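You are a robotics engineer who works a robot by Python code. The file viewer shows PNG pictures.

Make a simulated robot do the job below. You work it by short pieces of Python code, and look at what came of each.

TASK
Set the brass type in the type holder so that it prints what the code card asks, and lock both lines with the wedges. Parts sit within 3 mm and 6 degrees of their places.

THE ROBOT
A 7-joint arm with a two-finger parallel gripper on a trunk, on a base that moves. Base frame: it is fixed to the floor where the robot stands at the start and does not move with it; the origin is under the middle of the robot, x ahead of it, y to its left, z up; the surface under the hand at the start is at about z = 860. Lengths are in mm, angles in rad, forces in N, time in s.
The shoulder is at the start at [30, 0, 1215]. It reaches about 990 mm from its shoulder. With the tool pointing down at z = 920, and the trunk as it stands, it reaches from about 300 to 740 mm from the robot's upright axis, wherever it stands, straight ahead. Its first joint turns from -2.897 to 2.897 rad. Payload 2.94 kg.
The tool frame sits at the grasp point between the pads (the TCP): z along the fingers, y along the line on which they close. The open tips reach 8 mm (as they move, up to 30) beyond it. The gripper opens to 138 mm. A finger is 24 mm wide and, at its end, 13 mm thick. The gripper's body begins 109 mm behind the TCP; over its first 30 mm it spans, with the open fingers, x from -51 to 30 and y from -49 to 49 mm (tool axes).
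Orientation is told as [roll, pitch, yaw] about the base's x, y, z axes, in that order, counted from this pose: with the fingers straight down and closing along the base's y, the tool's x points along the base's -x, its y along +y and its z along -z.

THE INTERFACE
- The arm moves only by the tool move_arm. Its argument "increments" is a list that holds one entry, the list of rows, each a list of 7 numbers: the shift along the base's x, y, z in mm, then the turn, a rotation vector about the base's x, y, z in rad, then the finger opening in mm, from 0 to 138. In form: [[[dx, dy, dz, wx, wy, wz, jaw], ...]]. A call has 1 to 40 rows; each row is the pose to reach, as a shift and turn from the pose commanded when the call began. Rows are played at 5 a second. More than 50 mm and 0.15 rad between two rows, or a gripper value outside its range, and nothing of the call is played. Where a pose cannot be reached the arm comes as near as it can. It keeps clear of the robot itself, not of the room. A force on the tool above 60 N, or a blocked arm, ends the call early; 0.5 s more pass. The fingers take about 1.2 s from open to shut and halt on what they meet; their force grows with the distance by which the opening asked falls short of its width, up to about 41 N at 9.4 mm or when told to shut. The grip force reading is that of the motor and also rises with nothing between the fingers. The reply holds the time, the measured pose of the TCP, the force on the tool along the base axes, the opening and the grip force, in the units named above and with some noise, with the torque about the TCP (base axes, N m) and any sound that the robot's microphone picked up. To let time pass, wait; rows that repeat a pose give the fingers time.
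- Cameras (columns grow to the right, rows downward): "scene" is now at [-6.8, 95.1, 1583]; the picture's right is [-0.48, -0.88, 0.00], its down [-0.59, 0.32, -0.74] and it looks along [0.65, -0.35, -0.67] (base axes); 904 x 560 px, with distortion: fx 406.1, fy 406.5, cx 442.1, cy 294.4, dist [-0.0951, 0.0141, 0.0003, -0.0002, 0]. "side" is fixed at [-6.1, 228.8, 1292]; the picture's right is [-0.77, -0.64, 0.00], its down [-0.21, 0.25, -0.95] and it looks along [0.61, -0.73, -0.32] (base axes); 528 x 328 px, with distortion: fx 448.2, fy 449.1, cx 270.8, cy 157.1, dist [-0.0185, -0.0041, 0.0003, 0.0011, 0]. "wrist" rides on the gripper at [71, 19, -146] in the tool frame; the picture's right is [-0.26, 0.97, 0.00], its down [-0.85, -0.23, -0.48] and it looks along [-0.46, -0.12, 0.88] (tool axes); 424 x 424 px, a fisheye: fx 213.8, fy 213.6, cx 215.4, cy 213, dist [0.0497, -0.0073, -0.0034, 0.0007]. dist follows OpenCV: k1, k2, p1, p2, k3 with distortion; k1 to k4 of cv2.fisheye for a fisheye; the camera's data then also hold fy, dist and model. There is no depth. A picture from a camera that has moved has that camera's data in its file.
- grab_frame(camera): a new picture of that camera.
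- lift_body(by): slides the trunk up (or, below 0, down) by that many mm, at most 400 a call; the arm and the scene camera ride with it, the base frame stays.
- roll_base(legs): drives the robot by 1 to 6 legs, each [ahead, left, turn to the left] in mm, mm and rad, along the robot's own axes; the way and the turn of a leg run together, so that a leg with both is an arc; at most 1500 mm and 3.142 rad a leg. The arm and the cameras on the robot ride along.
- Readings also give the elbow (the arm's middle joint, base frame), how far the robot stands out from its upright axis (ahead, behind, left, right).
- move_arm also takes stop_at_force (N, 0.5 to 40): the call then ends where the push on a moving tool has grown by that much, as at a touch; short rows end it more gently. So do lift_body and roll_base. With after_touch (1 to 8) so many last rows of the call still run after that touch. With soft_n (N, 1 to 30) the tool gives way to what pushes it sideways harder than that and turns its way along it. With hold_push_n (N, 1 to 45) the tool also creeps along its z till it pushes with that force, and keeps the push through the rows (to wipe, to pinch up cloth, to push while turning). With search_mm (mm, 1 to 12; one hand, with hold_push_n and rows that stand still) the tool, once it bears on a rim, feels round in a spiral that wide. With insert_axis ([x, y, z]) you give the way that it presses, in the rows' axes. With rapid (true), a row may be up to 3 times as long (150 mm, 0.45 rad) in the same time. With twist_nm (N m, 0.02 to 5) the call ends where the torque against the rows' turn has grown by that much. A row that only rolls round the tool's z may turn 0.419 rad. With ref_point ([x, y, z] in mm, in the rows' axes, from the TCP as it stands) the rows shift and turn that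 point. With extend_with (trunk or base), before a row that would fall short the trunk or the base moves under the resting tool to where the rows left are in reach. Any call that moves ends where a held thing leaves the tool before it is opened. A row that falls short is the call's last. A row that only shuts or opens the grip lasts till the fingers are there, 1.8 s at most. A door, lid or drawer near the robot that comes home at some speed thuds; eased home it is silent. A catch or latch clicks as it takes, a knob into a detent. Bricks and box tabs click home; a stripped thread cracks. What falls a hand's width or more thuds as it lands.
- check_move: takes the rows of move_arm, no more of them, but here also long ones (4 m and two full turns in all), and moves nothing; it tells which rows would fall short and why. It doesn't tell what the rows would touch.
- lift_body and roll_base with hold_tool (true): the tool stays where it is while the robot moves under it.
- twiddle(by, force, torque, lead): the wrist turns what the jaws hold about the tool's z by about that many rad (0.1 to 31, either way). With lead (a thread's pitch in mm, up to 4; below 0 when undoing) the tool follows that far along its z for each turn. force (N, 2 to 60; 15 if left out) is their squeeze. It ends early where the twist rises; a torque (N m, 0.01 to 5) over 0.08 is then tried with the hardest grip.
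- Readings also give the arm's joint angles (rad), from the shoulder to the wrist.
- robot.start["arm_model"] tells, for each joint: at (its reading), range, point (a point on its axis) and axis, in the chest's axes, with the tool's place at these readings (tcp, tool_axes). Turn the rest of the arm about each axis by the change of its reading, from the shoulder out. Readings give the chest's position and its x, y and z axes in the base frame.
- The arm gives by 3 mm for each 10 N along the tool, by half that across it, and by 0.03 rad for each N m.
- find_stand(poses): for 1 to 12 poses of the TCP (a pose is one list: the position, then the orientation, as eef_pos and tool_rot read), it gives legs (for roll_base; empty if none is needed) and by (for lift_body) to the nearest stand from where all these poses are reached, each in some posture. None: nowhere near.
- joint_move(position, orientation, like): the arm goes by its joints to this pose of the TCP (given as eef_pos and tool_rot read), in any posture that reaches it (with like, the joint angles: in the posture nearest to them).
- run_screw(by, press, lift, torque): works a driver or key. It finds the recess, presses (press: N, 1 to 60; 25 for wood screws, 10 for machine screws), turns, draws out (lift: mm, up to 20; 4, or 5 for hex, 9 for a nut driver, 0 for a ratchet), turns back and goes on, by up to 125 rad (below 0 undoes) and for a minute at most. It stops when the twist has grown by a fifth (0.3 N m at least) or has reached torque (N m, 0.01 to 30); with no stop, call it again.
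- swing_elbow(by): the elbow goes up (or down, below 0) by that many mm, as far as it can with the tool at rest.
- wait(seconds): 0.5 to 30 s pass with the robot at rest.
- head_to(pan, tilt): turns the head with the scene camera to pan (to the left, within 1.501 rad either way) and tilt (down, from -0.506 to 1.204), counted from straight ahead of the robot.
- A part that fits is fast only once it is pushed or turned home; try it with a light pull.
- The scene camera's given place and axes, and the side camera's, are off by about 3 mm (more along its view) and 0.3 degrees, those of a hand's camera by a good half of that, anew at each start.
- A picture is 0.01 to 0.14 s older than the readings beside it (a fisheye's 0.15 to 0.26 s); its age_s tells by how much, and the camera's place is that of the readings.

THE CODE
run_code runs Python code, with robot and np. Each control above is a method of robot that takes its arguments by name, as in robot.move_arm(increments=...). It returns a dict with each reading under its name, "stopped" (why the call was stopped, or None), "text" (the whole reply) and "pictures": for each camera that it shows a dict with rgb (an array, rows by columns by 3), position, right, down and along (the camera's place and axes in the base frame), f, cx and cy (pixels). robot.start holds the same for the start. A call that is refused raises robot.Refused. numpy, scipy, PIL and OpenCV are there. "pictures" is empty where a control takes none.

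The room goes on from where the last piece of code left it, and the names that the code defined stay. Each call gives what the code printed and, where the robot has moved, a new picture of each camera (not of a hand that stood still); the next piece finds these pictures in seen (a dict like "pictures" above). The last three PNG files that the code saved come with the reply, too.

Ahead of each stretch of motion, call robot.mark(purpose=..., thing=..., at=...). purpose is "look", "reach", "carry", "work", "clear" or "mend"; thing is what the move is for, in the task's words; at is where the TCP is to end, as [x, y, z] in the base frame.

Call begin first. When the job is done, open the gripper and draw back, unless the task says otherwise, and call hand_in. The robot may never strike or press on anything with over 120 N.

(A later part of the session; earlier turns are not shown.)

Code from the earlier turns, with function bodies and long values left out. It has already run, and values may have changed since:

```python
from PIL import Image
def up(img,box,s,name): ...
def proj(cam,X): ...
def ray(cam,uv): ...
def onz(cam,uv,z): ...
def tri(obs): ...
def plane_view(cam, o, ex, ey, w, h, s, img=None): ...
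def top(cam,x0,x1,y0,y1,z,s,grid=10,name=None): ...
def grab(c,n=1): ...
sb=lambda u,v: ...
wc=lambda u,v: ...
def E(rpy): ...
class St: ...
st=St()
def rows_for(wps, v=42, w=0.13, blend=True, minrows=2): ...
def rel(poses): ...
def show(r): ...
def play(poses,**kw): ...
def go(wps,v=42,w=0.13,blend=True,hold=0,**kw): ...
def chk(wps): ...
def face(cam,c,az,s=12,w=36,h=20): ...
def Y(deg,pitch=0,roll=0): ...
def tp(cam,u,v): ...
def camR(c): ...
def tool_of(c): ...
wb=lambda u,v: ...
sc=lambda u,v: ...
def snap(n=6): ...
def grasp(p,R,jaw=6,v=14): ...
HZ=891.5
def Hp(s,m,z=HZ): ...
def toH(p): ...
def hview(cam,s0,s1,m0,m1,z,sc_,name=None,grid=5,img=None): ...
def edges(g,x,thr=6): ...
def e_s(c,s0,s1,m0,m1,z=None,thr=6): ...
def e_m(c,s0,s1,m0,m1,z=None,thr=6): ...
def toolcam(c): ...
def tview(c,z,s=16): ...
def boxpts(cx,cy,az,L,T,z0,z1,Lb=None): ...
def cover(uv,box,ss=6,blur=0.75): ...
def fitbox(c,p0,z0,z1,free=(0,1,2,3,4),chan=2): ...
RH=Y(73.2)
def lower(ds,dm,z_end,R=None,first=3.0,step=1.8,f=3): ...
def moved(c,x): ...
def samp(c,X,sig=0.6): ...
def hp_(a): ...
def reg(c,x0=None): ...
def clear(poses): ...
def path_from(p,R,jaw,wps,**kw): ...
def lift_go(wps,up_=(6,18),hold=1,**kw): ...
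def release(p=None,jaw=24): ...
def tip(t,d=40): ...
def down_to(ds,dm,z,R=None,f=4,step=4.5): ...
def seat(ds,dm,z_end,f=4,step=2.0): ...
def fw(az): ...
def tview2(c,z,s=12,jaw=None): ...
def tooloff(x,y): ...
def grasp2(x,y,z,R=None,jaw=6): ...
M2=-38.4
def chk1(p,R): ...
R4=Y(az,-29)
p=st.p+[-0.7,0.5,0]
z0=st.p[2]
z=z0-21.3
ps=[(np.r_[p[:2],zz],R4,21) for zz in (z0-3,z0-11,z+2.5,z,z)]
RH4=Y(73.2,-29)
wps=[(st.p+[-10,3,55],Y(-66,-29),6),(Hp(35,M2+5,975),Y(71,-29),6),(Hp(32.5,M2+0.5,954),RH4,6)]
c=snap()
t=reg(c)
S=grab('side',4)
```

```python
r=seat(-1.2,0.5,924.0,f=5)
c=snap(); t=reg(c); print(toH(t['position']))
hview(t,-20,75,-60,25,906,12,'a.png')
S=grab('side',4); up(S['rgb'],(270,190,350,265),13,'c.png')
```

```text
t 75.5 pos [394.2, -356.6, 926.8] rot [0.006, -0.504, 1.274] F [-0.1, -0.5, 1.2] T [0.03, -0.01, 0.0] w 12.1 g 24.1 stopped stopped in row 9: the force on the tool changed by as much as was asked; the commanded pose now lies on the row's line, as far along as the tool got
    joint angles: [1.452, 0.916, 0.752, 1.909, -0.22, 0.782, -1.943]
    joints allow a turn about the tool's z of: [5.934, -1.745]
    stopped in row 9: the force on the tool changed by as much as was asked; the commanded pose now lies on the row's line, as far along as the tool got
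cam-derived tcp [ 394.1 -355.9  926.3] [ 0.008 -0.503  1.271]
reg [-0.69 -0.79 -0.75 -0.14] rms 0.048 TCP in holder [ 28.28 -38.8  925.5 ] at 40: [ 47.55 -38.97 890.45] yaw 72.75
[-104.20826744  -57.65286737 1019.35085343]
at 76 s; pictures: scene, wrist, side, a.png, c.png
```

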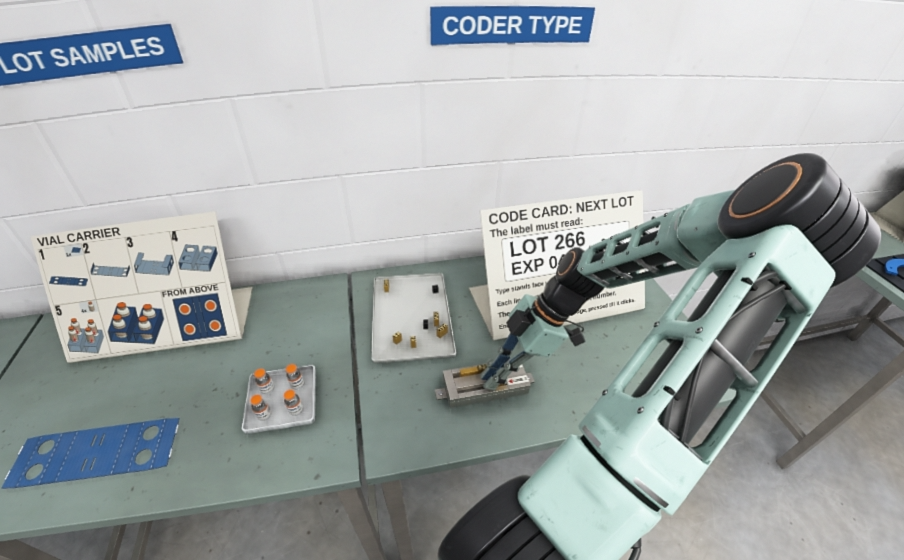

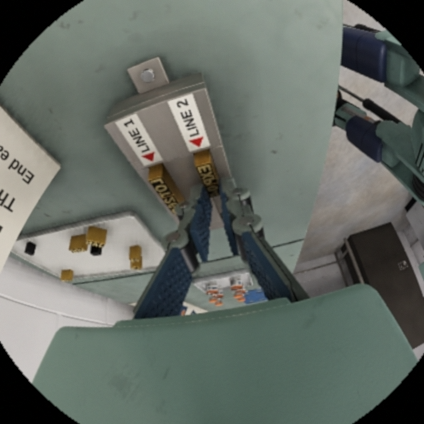

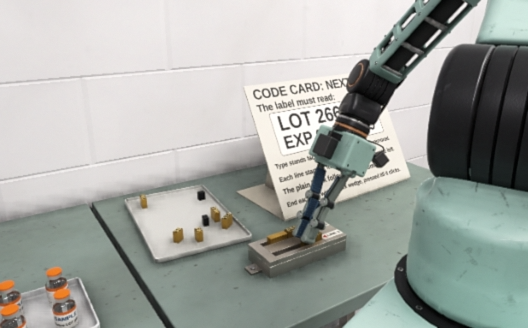

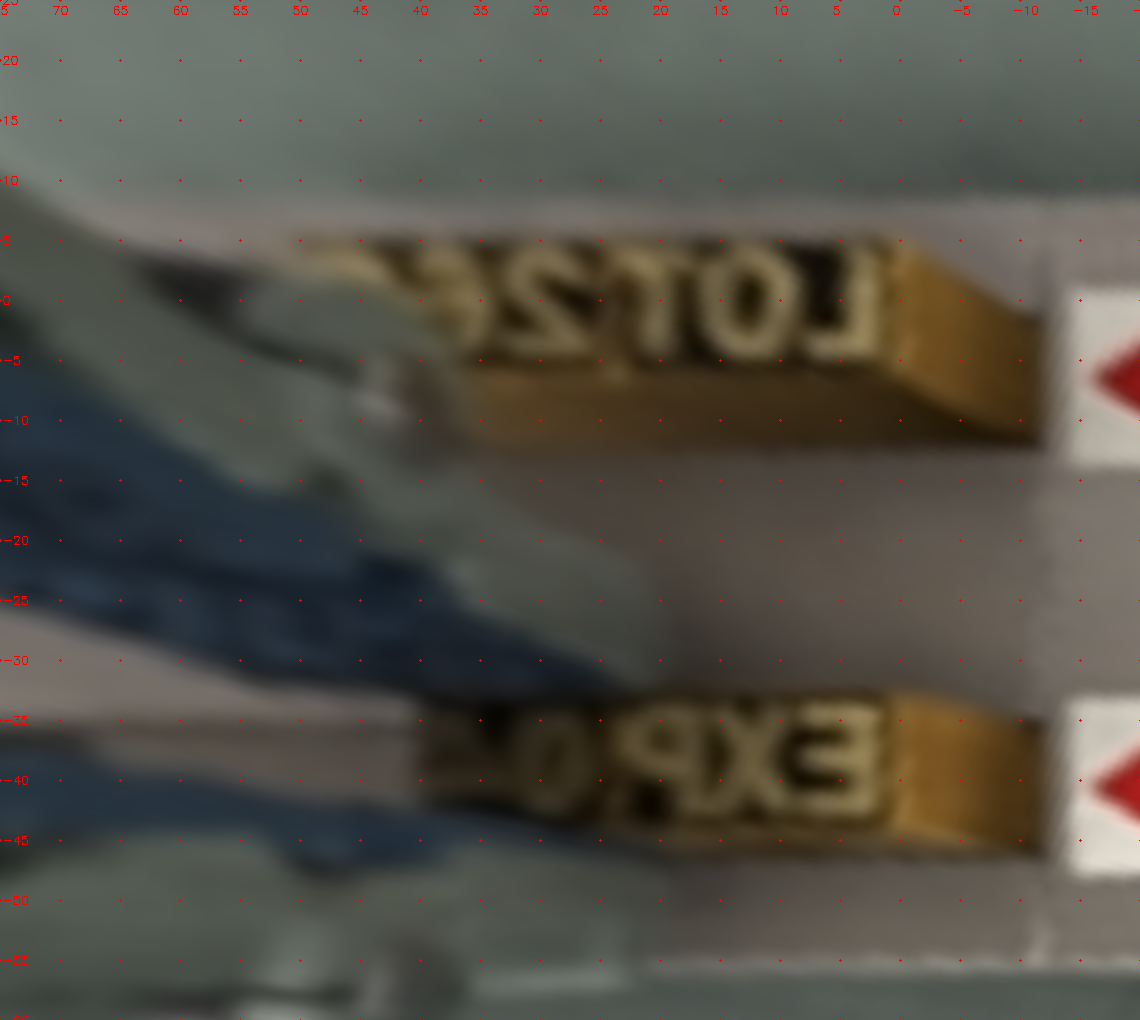

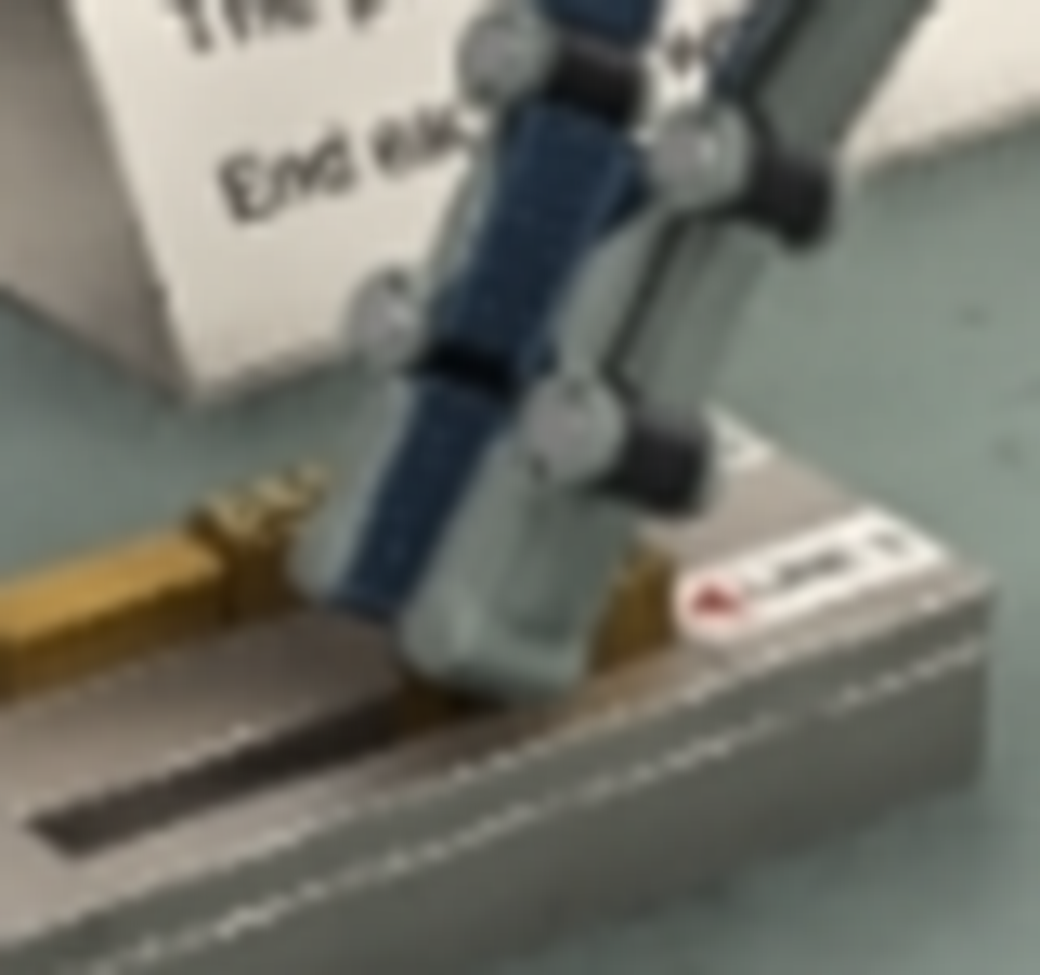

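```python
robot.mark(purpose="clear",thing="04 type",at=st.p.tolist())
release(jaw=17)
az=-71.4
g=np.array([588.1,-344.2,923])+np.array([1.2,1.8,0])
robot.mark(purpose="reach",thing="JAN type",at=[g[0],g[1],906])
r=lift_go([(st.p+[6,2,42],Y(68,-27),17),(g+[-8,-1,30],Y(az+4),17),(g,Y(az),17)],w=0.14,hold=2)
c=snap()
Image.fromarray(tview2(c,st.p[2]+1-888.3)).save('b.png')
S=grab('side',4); up(S['rgb'],(170,180,360,285),7,'c.png')
```

```text
t 76.0 pos [394.2, -356.6, 926.8] rot [0.006, -0.504, 1.274] F [0.3, -0.2, 0.1] T [-0.02, 0.02, 0.01] w 17.3 g 0.1 stopped None
    mean force: [0.25, 0.02, 0.51]
    joint angles: [1.452, 0.916, 0.752, 1.909, -0.22, 0.782, -1.943]
    joints allow a turn about the tool's z of: [5.934, -1.745]
    err [-0.5 -0.6  0. ] [-0.001  0.006 -0.001]
card clearance cam, body [185.  32.]
t 81.2 pos [589.5, -341.1, 921.9] rot [0.008, 0.0, -1.247] F [-0.2, -0.6, 0.0] T [-0.02, -0.03, 0.04] w 17.3 g 0.1 stopped None
    mean force: [0.18, -0.6, -0.47]
    joint angles: [0.241, 0.894, -0.211, 1.473, 0.239, 0.796, 0.703]
    joints allow a turn about the tool's z of: [2.793, -4.538]
    err [ 0.2  1.3 -1.1] [ 0.003 -0.008 -0.001]
cam-derived tcp [ 589.6 -341.   923.1] [ 0.009  0.002 -1.251]
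at 81 s; pictures: scene, wrist, side, b.png, c.png
```

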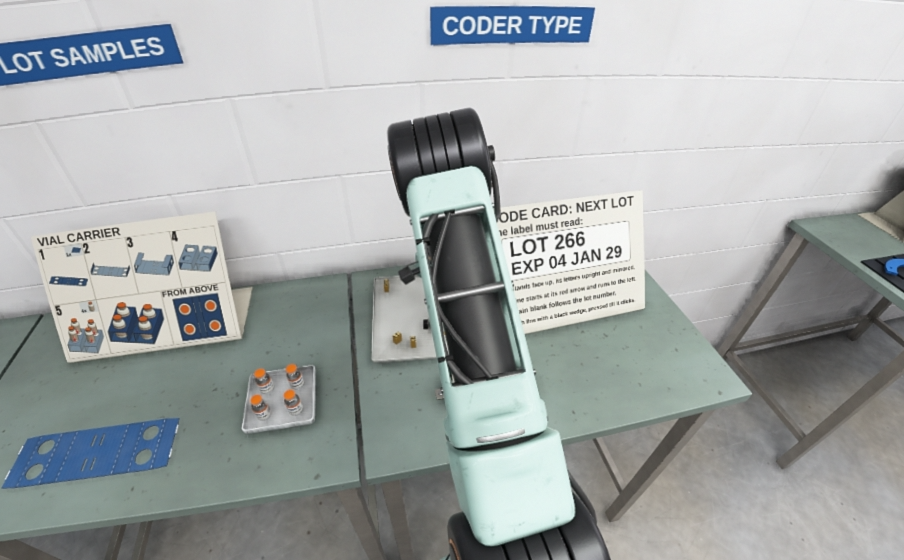

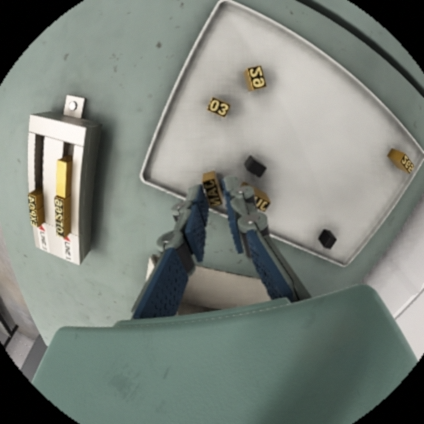

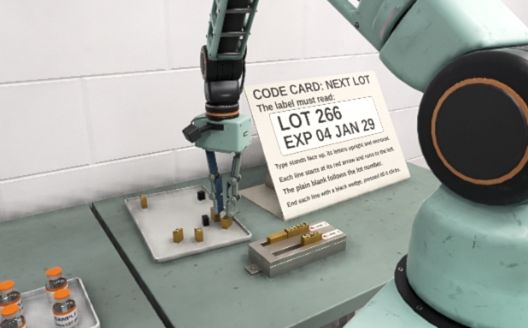

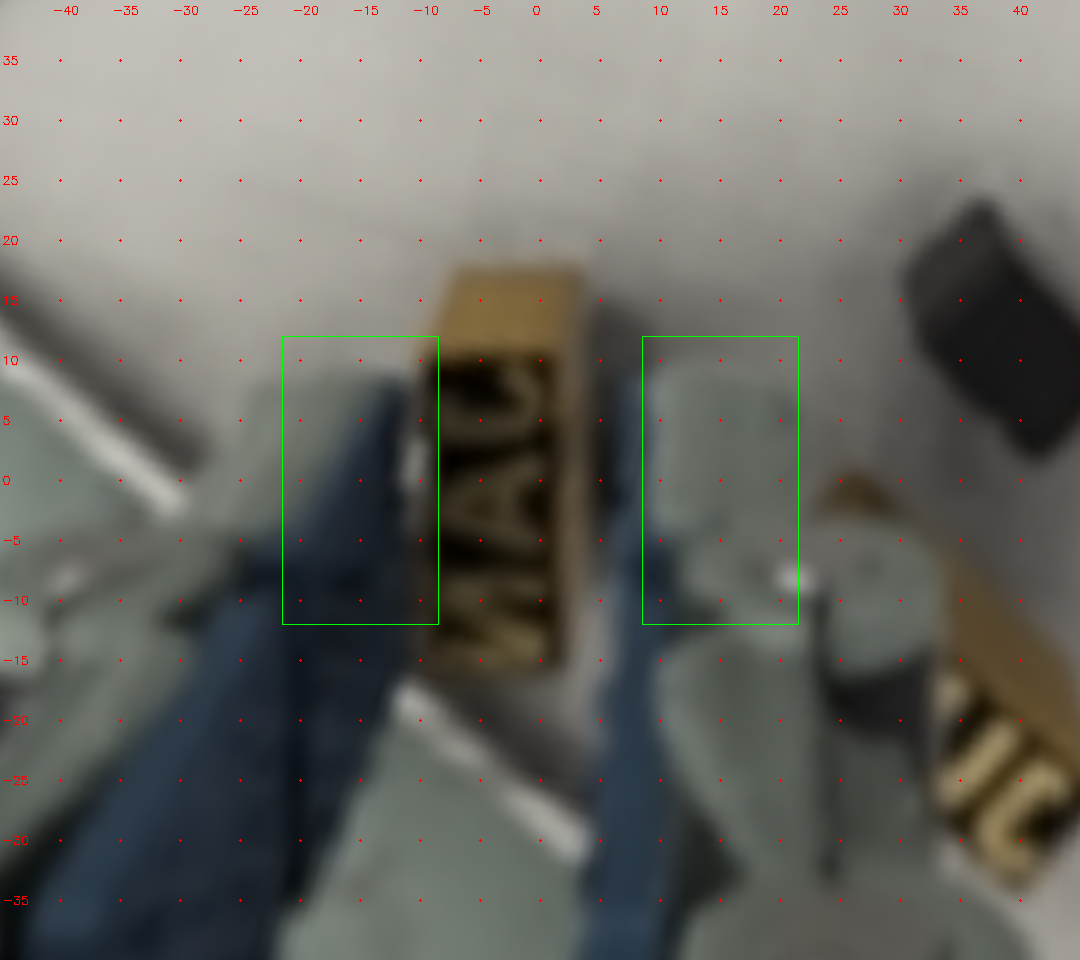

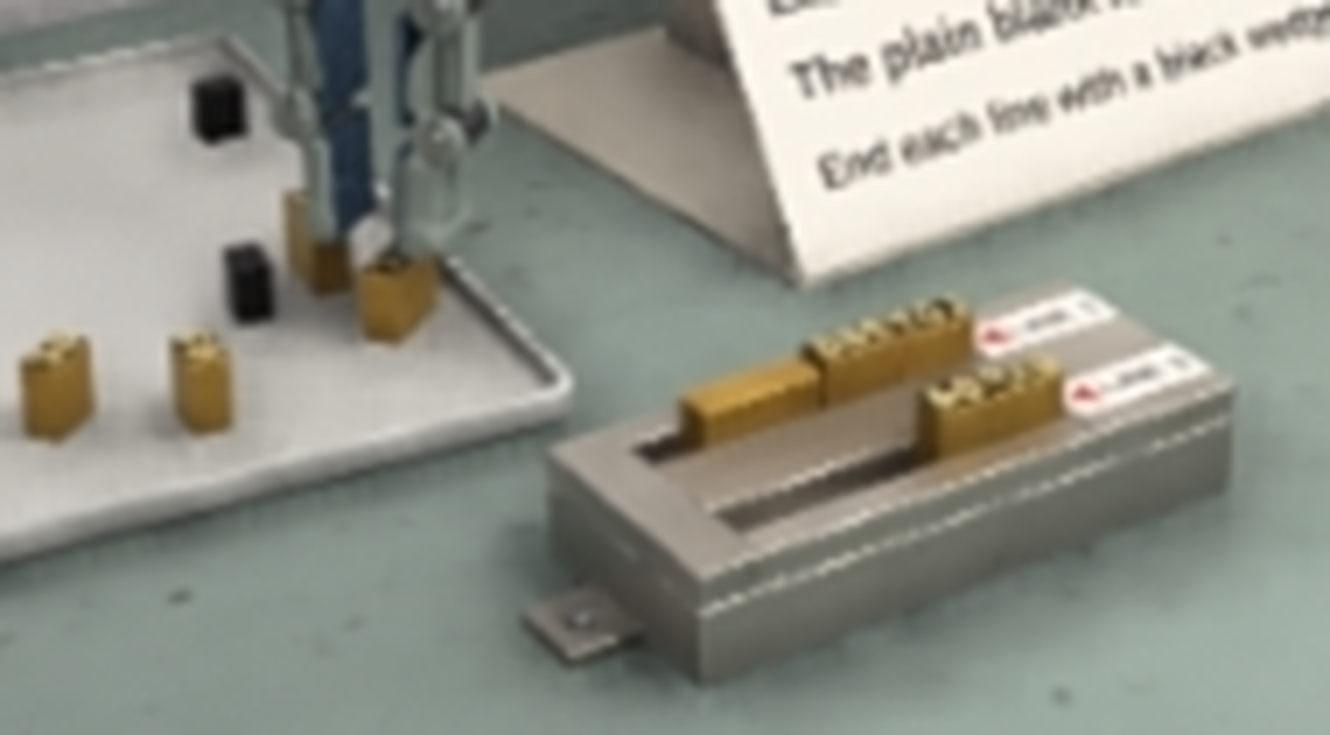

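```python
def grasp3(x,y,z,R=None,jaw=6):
    R=R or st.R; p=st.p+tooloff(x,y); z0=st.p[2]
    ps=[(np.r_[p[:2],zz],R,st.jaw) for zz in (z0-0.5,z0-3.5,z0-0.6*(z0-z),z+2,z,z)]
    r=play(ps+[(ps[-1][0],R,jaw)]); c=snap(); st.zg=(r['eef_pos'][2]+tool_of(c)[0][2])/2; print('zg',st.zg)
    return r,c
W7=c
r,c=grasp3(-1.8,-4.1,906.8)
assert 10.5<r['width']<13.5
robot.mark(purpose="carry",thing="JAN type",at=Hp(54.5,M2+0.6,925).tolist())
r=lift_go([(st.p+[-2,0,55],Y(-68),6),(Hp(59,M2+5,972),Y(71),6),(Hp(57,M2+0.6,953),RH,6)],up_=(6,18,32),w=0.14,hold=2)
c=snap(); t=reg(c)
hview(t,-20,125,-60,25,906.3,10,'a.png')
Image.fromarray(np.hstack([tview(c,st.zg-888.3),tview(c,st.zg-866.5),tview(c,tool_of(t)[0][2]-906.3)])).save('b.png')
S=grab('side',4); up(S['rgb'],(170,180,360,285),7,'c.png')
```

```text
t 83.4 pos [586.8, -345.7, 906.7] rot [0.01, 0.0, -1.246] F [0.0, 1.0, -1.0] T [0.01, 0.01, 0.0] w 11.9 g 23.5 stopped None
    mean force: [-0.2, 0.18, -0.06]
    joint angles: [0.255, 0.918, -0.204, 1.48, 0.244, 0.764, 0.689]
    joints allow a turn about the tool's z of: [2.793, -4.538]
    err [ 0.8 -0.3 -0.1] [ 0.003 -0.009  0.   ]
cam-derived tcp [ 585.2 -344.8  905.7] [ 0.009  0.002 -1.248]
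zg 906.2103737536128
card clearance cam, body [181.  34.]
t 88.6 pos [403.1, -328.7, 951.9] rot [0.011, 0.004, 1.28] F [0.9, -0.3, -0.9] T [-0.02, -0.02, 0.0] w 11.9 g 23.3 stopped None
    mean force: [0.17, 0.56, -1.03]
    joint angles: [0.824, 0.527, 0.351, 2.138, -0.353, 0.541, -1.487]
    joints allow a turn about the tool's z of: [5.76, -2.094]
    err [ 0.7  0.5 -1.1] [-0.001  0.012  0.002]
cam-derived tcp [ 402.2 -330.4  950.3] [0.012 0.005 1.274]
reg [ 0.96 -1.33  1.06  0.13] rms 0.028 TCP in holder [ 56.74 -38.93 951.41] at 40: [ 56.55 -39.43 911.41] yaw 73.06
at 89 s; pictures: scene, wrist, side, a.png, b.png, c.png
```

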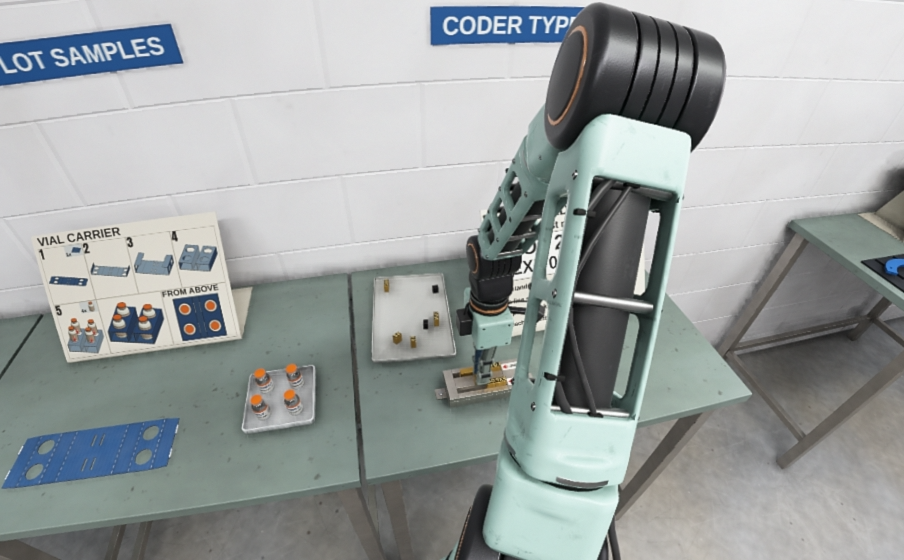

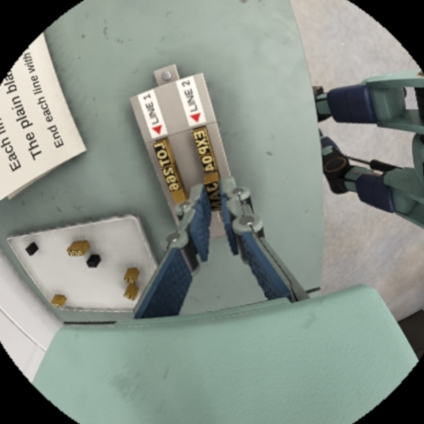

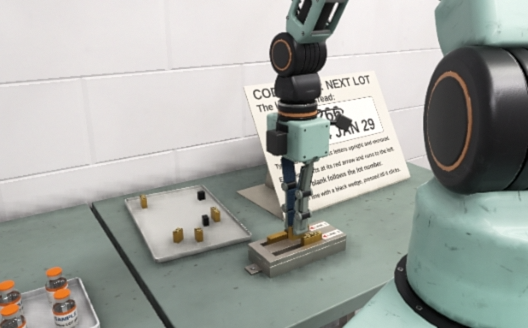

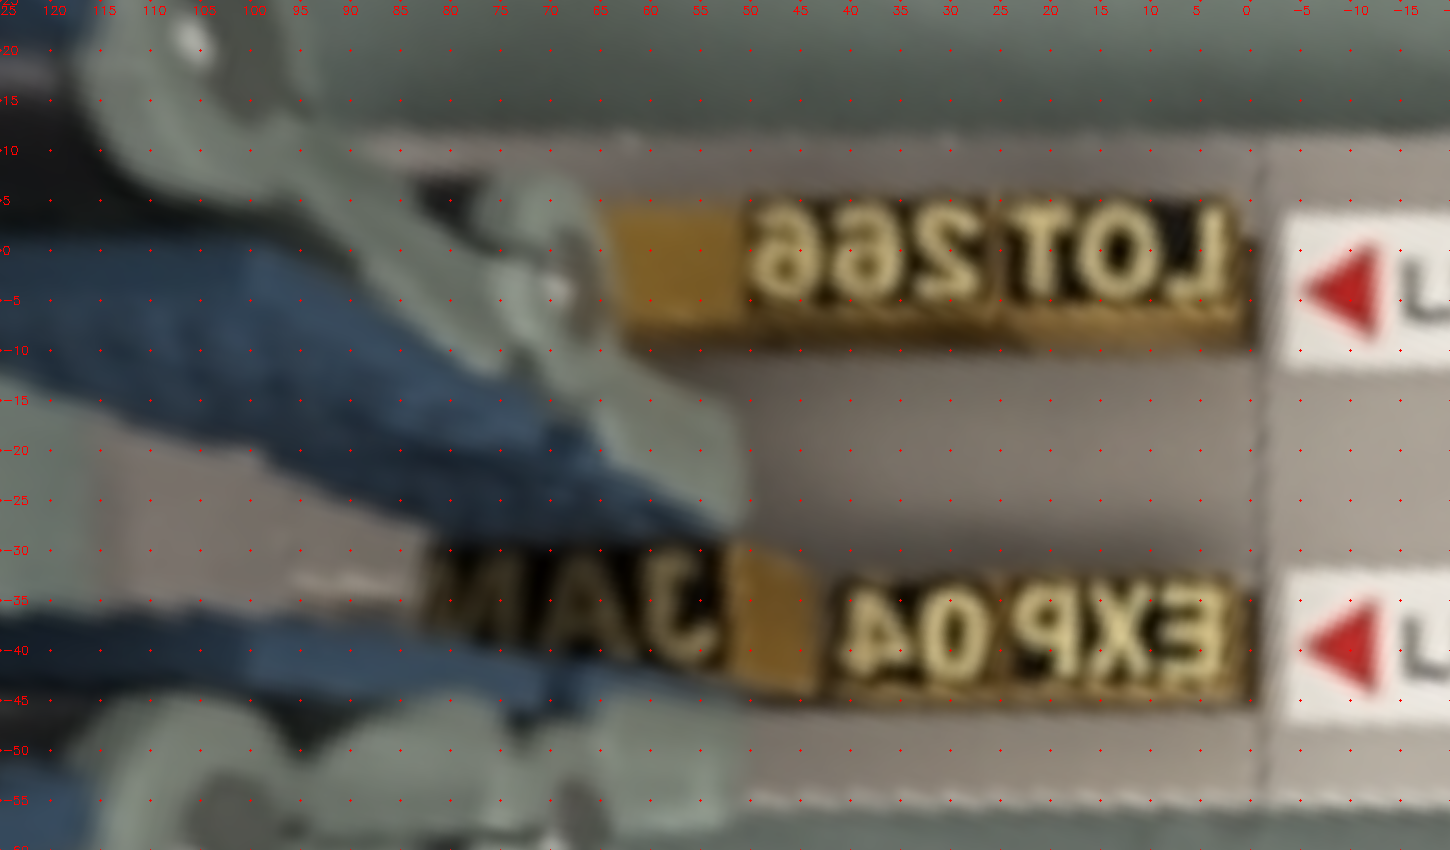

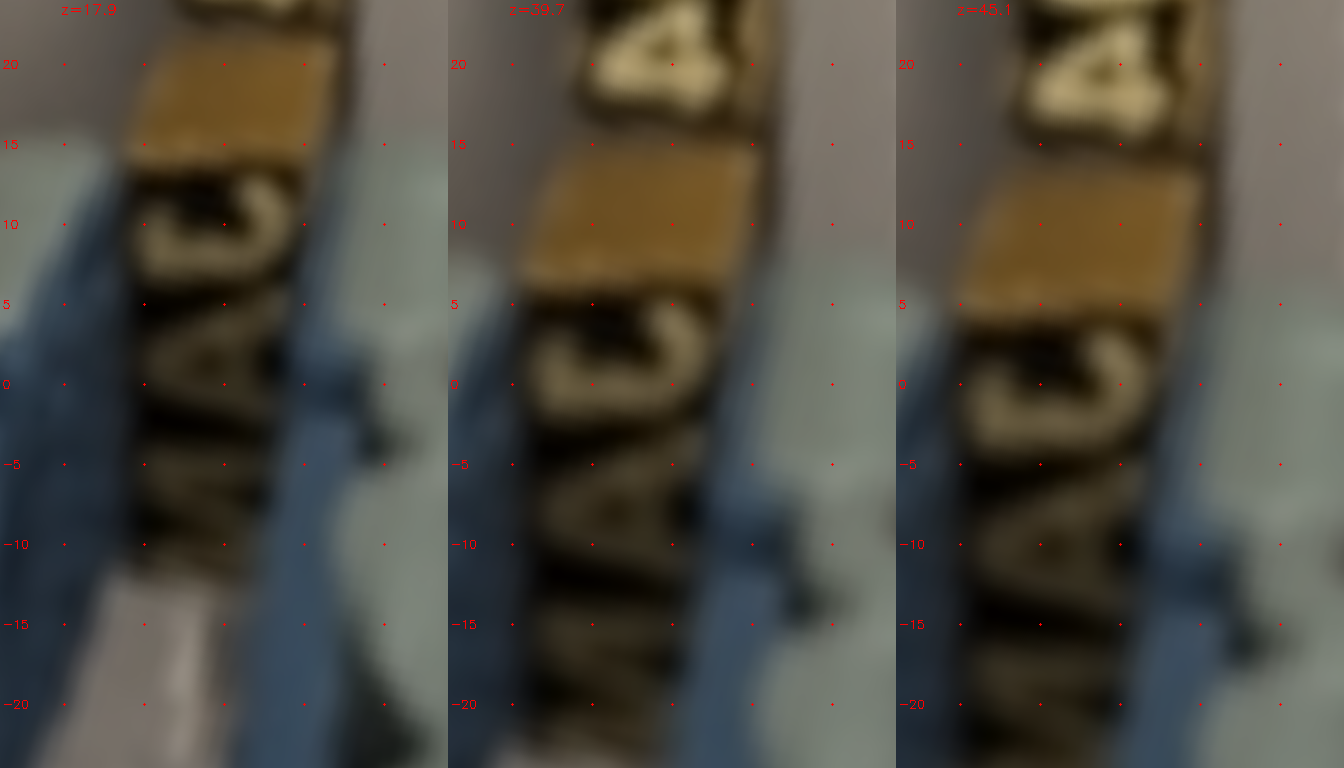

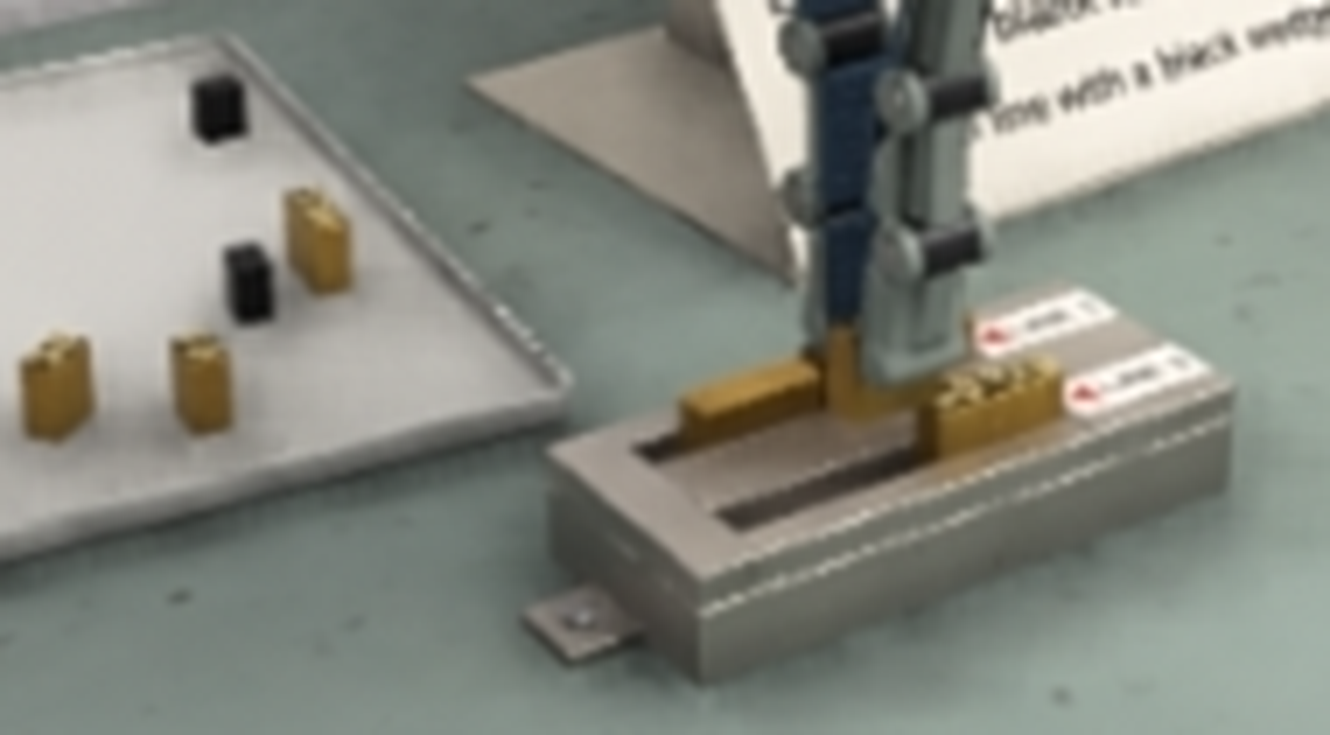

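```python
st.R=E([0.010,0.004,1.277])
r=down_to(0.9,0.2,937.5,R=RH)
c=snap(); t=reg(c); q=tip(t)
if not r['stopped']:
    r=seat(np.clip(57.1-q[0],-1,1),np.clip(-38.95-q[1],-1.2,1.2),923.0,f=5)
    c=snap(); t=reg(c)
hview(t,-20,125,-60,25,906.3,10,'a.png')
S=grab('side',4); up(S['rgb'],(240,190,360,285),8,'c.png')
```

```text
t 89.9 pos [402.3, -328.7, 935.5] rot [-0.006, -0.001, 1.276] F [-1.2, 0.6, -0.6] T [0.01, -0.01, 0.0] w 11.9 g 23.6 stopped None
    joint angles: [0.81, 0.557, 0.33, 2.154, -0.374, 0.48, -1.471]
    joints allow a turn about the tool's z of: [5.76, -2.269]
    err [-0.5 -0.3 -2. ] [-0.001 -0.006 -0.002]
cam-derived tcp [ 402.3 -328.2  935.8] [-0.005 -0.003  1.275]
reg [ 0.   -1.49  0.64 -0.11] rms 0.03 TCP in holder [ 57.96 -39.62 936.41] at 40: [ 58.06 -39.44 896.41] yaw 72.99
t 92.3 pos [403.2, -330.1, 924.4] rot [-0.006, -0.001, 1.276] F [-1.4, 0.2, 0.5] T [-0.04, 0.02, -0.01] w 11.9 g 24.0 stopped stopped in row 9: the force on the tool changed by as much as was asked; the commanded pose now lies on the row's line, as far along as the tool got
    joint angles: [0.798, 0.588, 0.311, 2.149, -0.389, 0.454, -1.459]
    joints allow a turn about the tool's z of: [5.76, -2.269]
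    stopped in row 9: the force on the tool changed by as much as was asked; the commanded pose now lies on the row's line, as far along as the tool got
cam-derived tcp [ 402.4 -329.   924.2] [-0.006 -0.001  1.275]
reg [-0.64 -1.33 -0.44 -0.1 ] rms 0.031 TCP in holder [ 56.57 -39.16 923.73] at 40: [ 56.6  -38.93 883.73] yaw 73.0
at 92 s; pictures: scene, wrist, side, a.png, c.png
```

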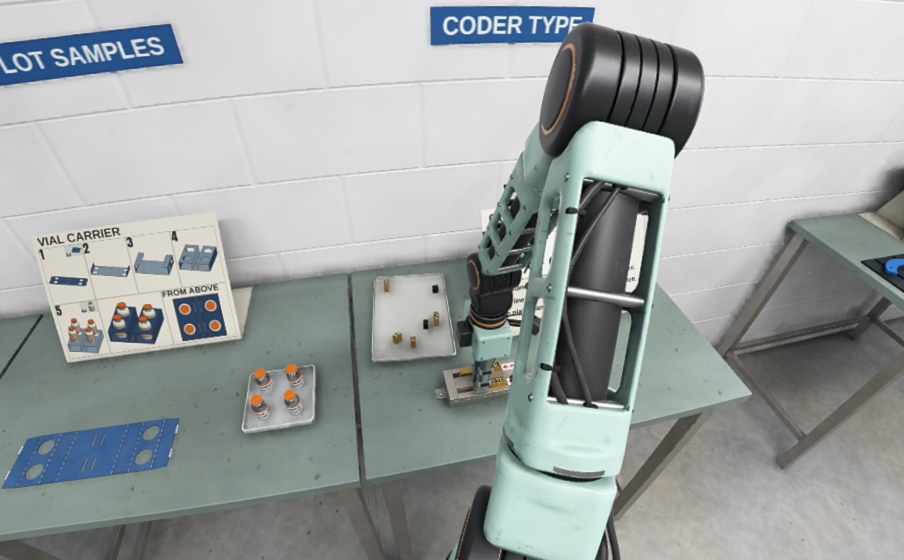

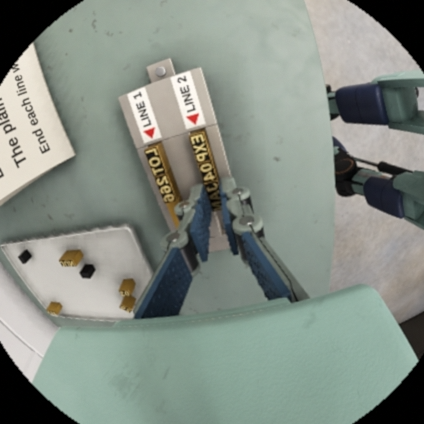

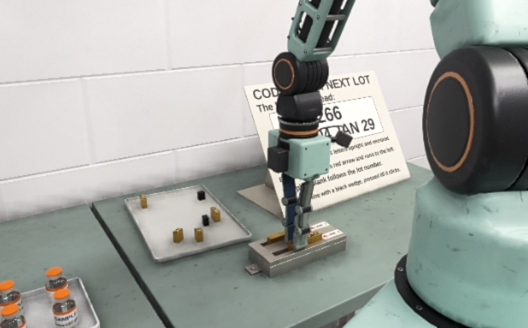

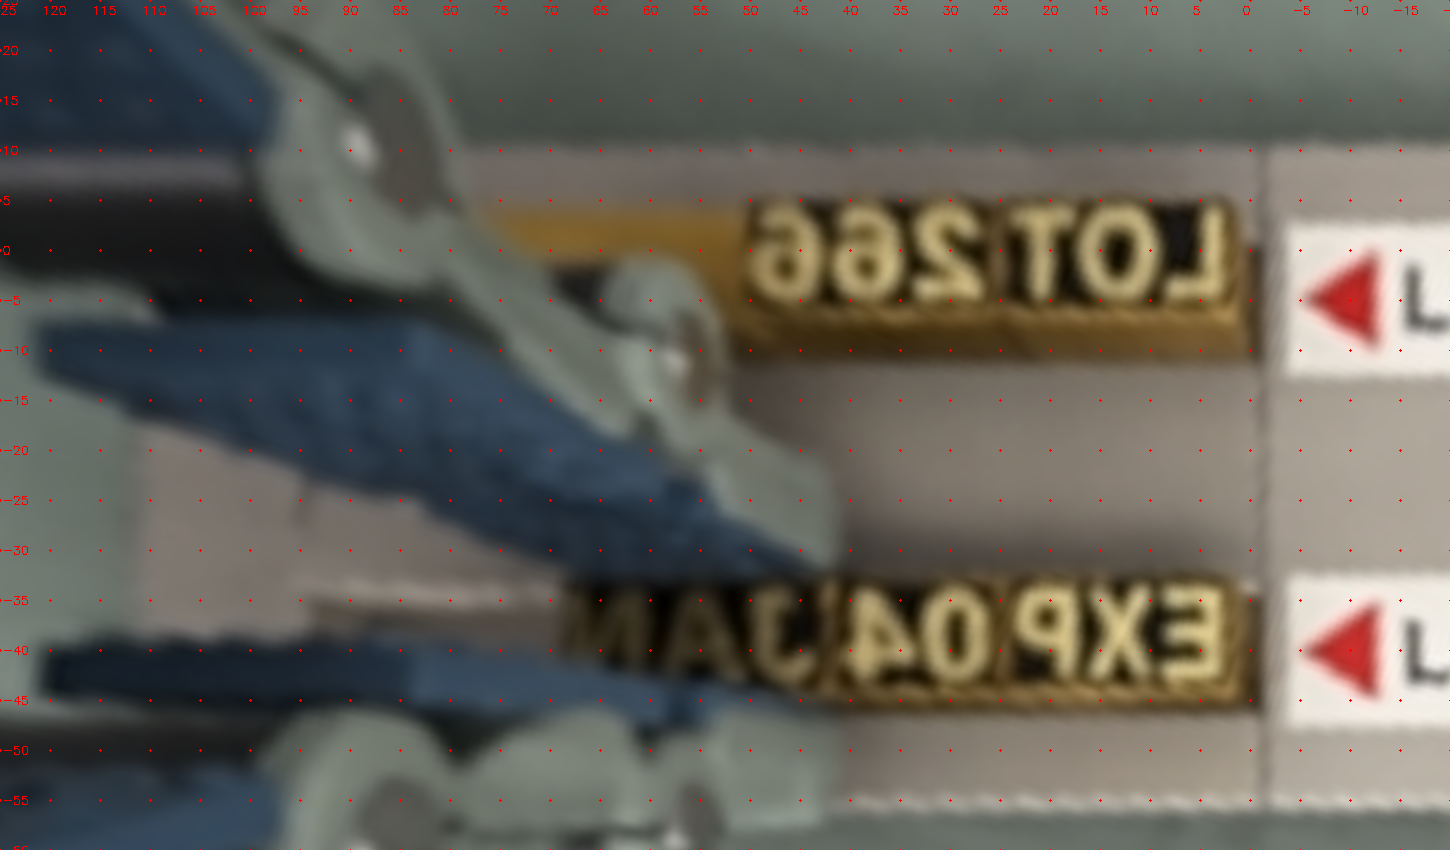

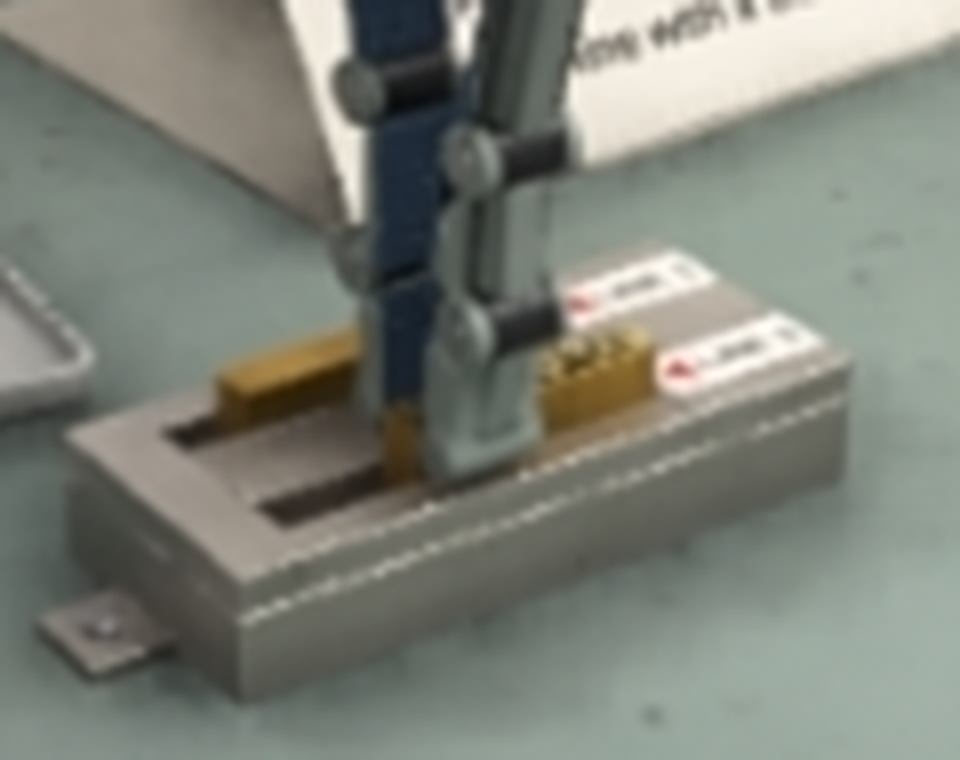

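```python
robot.mark(purpose="clear",thing="JAN type",at=st.p.tolist())
release(jaw=18)
st.R=E([-0.005,-0.001,1.276])
az=-70.7
g=np.array([617.2,-242,924])+4.3*fw(az)
robot.mark(purpose="reach",thing="29 type",at=[g[0],g[1],906.5])
r=lift_go([(st.p+[6,2,42],Y(68),18),(g+[-8,-1,28],Y(az+4),18),(g,Y(az),18)],w=0.14,hold=2)
c=snap(); W8=c
Image.fromarray(tview2(c,(r['eef_pos'][2]+tool_of(c)[0][2])/2-888.3)).save('b.png')
S=grab('side',4); up(S['rgb'],(150,180,360,285),7,'c.png')
```

```text
t 92.9 pos [403.7, -329.2, 924.5] rot [-0.004, -0.001, 1.276] F [-0.2, 0.3, 0.5] T [-0.02, -0.03, 0.02] w 18.3 g 0.1 stopped None
    mean force: [-0.13, 0.11, 0.01]
    joint angles: [0.796, 0.588, 0.311, 2.147, -0.389, 0.456, -1.459]
    joints allow a turn about the tool's z of: [5.76, -2.269]
    err [0.7 0.2 0.1] [-0.    -0.004 -0.002]
card clearance cam, body [228. 102.]
t 97.7 pos [620.8, -245.0, 922.9] rot [0.003, -0.002, -1.231] F [-0.5, -0.6, -0.1] T [0.01, 0.01, -0.04] w 18.3 g 0.1 stopped None
    mean force: [0.49, -0.14, -0.54]
    joint angles: [0.047, 0.897, -0.241, 1.468, 0.264, 0.806, 0.852]
    joints allow a turn about the tool's z of: [2.618, -4.712]
    err [ 2.2  1.1 -1.1] [-0.001 -0.003  0.003]
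cam-derived tcp [ 619.7 -245.7  922.4] [ 0.005  0.001 -1.238]
at 98 s; pictures: scene, wrist, side, b.png, c.png
```

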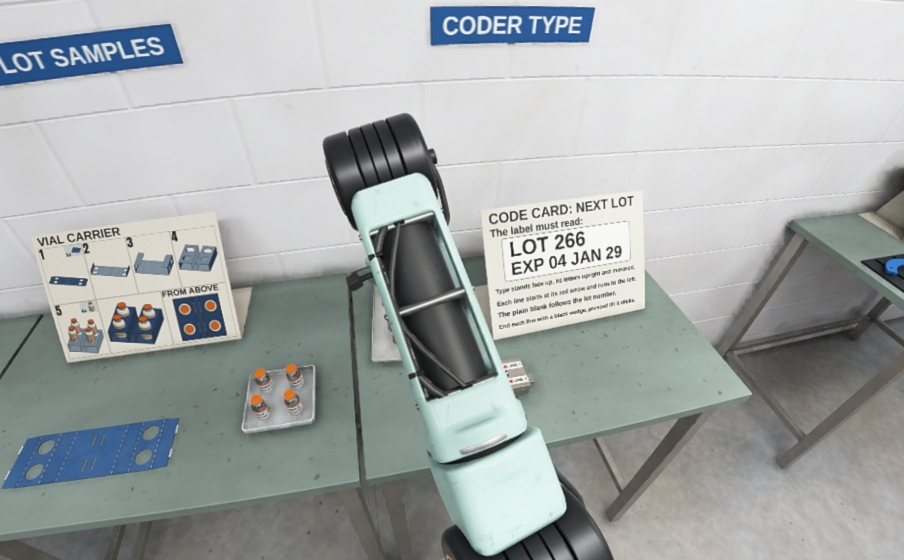

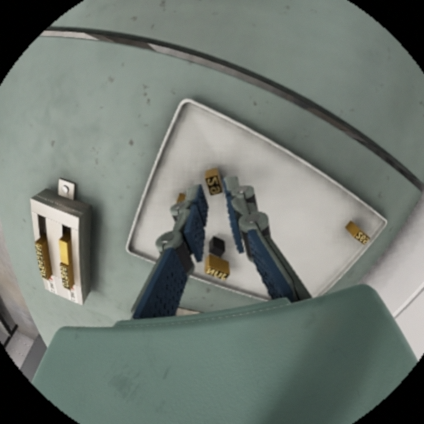

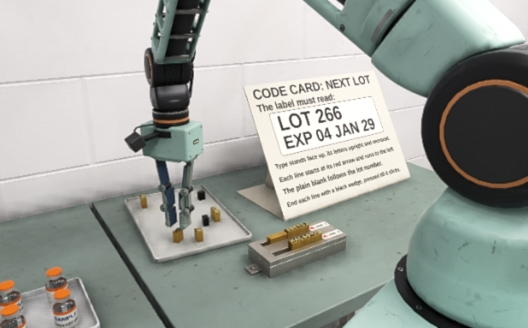

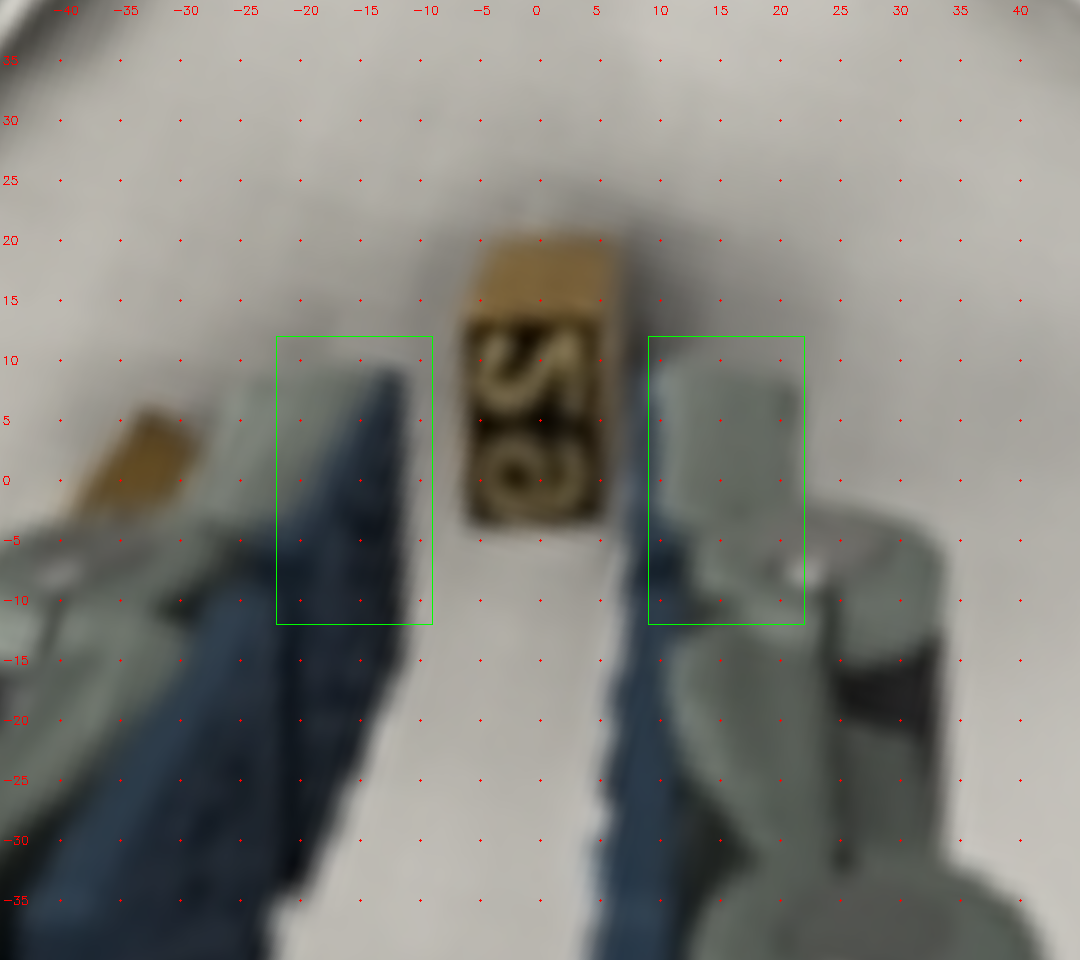

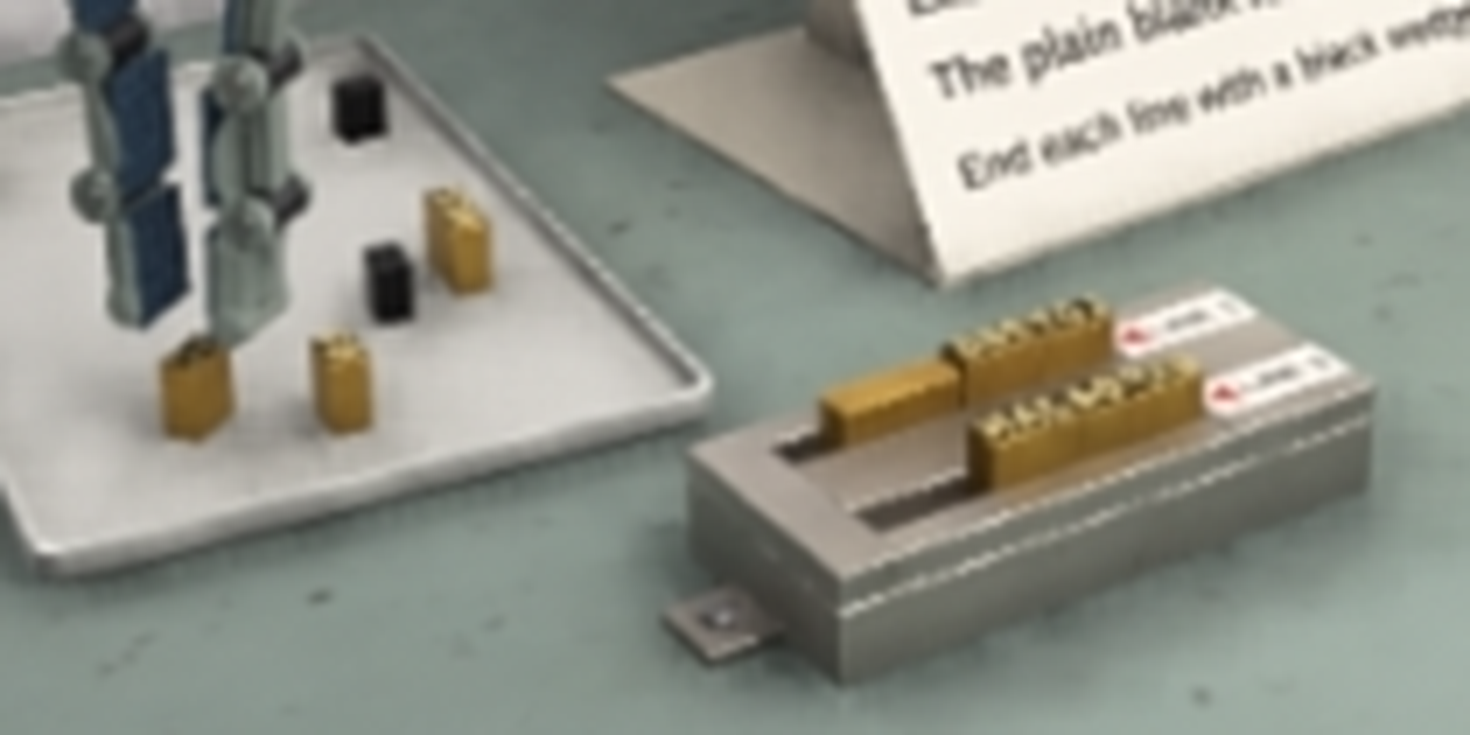

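```python
r,c=grasp2(1.0,0,907.3)
assert 10.5<r['width']<13.5
robot.mark(purpose="carry",thing="29 type",at=Hp(83,M2+0.6,925).tolist())
r=lift_go([(st.p+[-2,0,55],Y(-67),6),(Hp(87,M2+5,972),Y(71),6),(Hp(84.5,M2+0.3,953),RH,6)],up_=(6,18,32),w=0.14,hold=2)
c=snap(); t=reg(c)
hview(t,-20,125,-60,25,906.3,10,'a.png')
Image.fromarray(np.hstack([tview(c,st.zg-888.3),tview(c,st.zg-866.5),tview(c,tool_of(t)[0][2]-906.3)])).save('b.png')
```

```text
t 100.1 pos [619.6, -244.5, 906.2] rot [0.003, -0.001, -1.232] F [-0.3, 0.3, -0.4] T [0.0, 0.02, 0.01] w 12.2 g 19.3 stopped None
    mean force: [0.1, 0.27, 0.02]
    joint angles: [0.051, 0.927, -0.232, 1.466, 0.269, 0.778, 0.846]
    joints allow a turn about the tool's z of: [2.618, -4.712]
    err [ 1.3  0.6 -1.1] [ 0.    -0.003  0.002]
cam-derived tcp [ 618.5 -244.4  906.1] [ 0.003  0.001 -1.233]
zg 906.1455416699912
card clearance cam, body [240. 122.]
t 105.3 pos [409.3, -302.2, 952.1] rot [0.003, -0.002, 1.278] F [0.2, -0.5, -0.9] T [0.0, -0.02, 0.05] w 12.2 g 24.1 stopped None
    mean force: [0.36, -0.31, -0.69]
    joint angles: [0.747, 0.508, 0.33, 2.164, -0.318, 0.518, -1.456]
    joints allow a turn about the tool's z of: [5.76, -2.269]
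    err [-0.7  0.6 -0.9] [0.003 0.002 0.   ]
cam-derived tcp [ 409.3 -303.2  952.2] [ 0.003 -0.004  1.273]
reg [ 0.86 -1.31 -0.48  0.21] rms 0.029 TCP in holder [ 84.68 -40.01 951.72] at 40: [ 84.83 -40.14 911.72] yaw 73.07
at 105 s; pictures: scene, wrist, side, a.png, b.png
```

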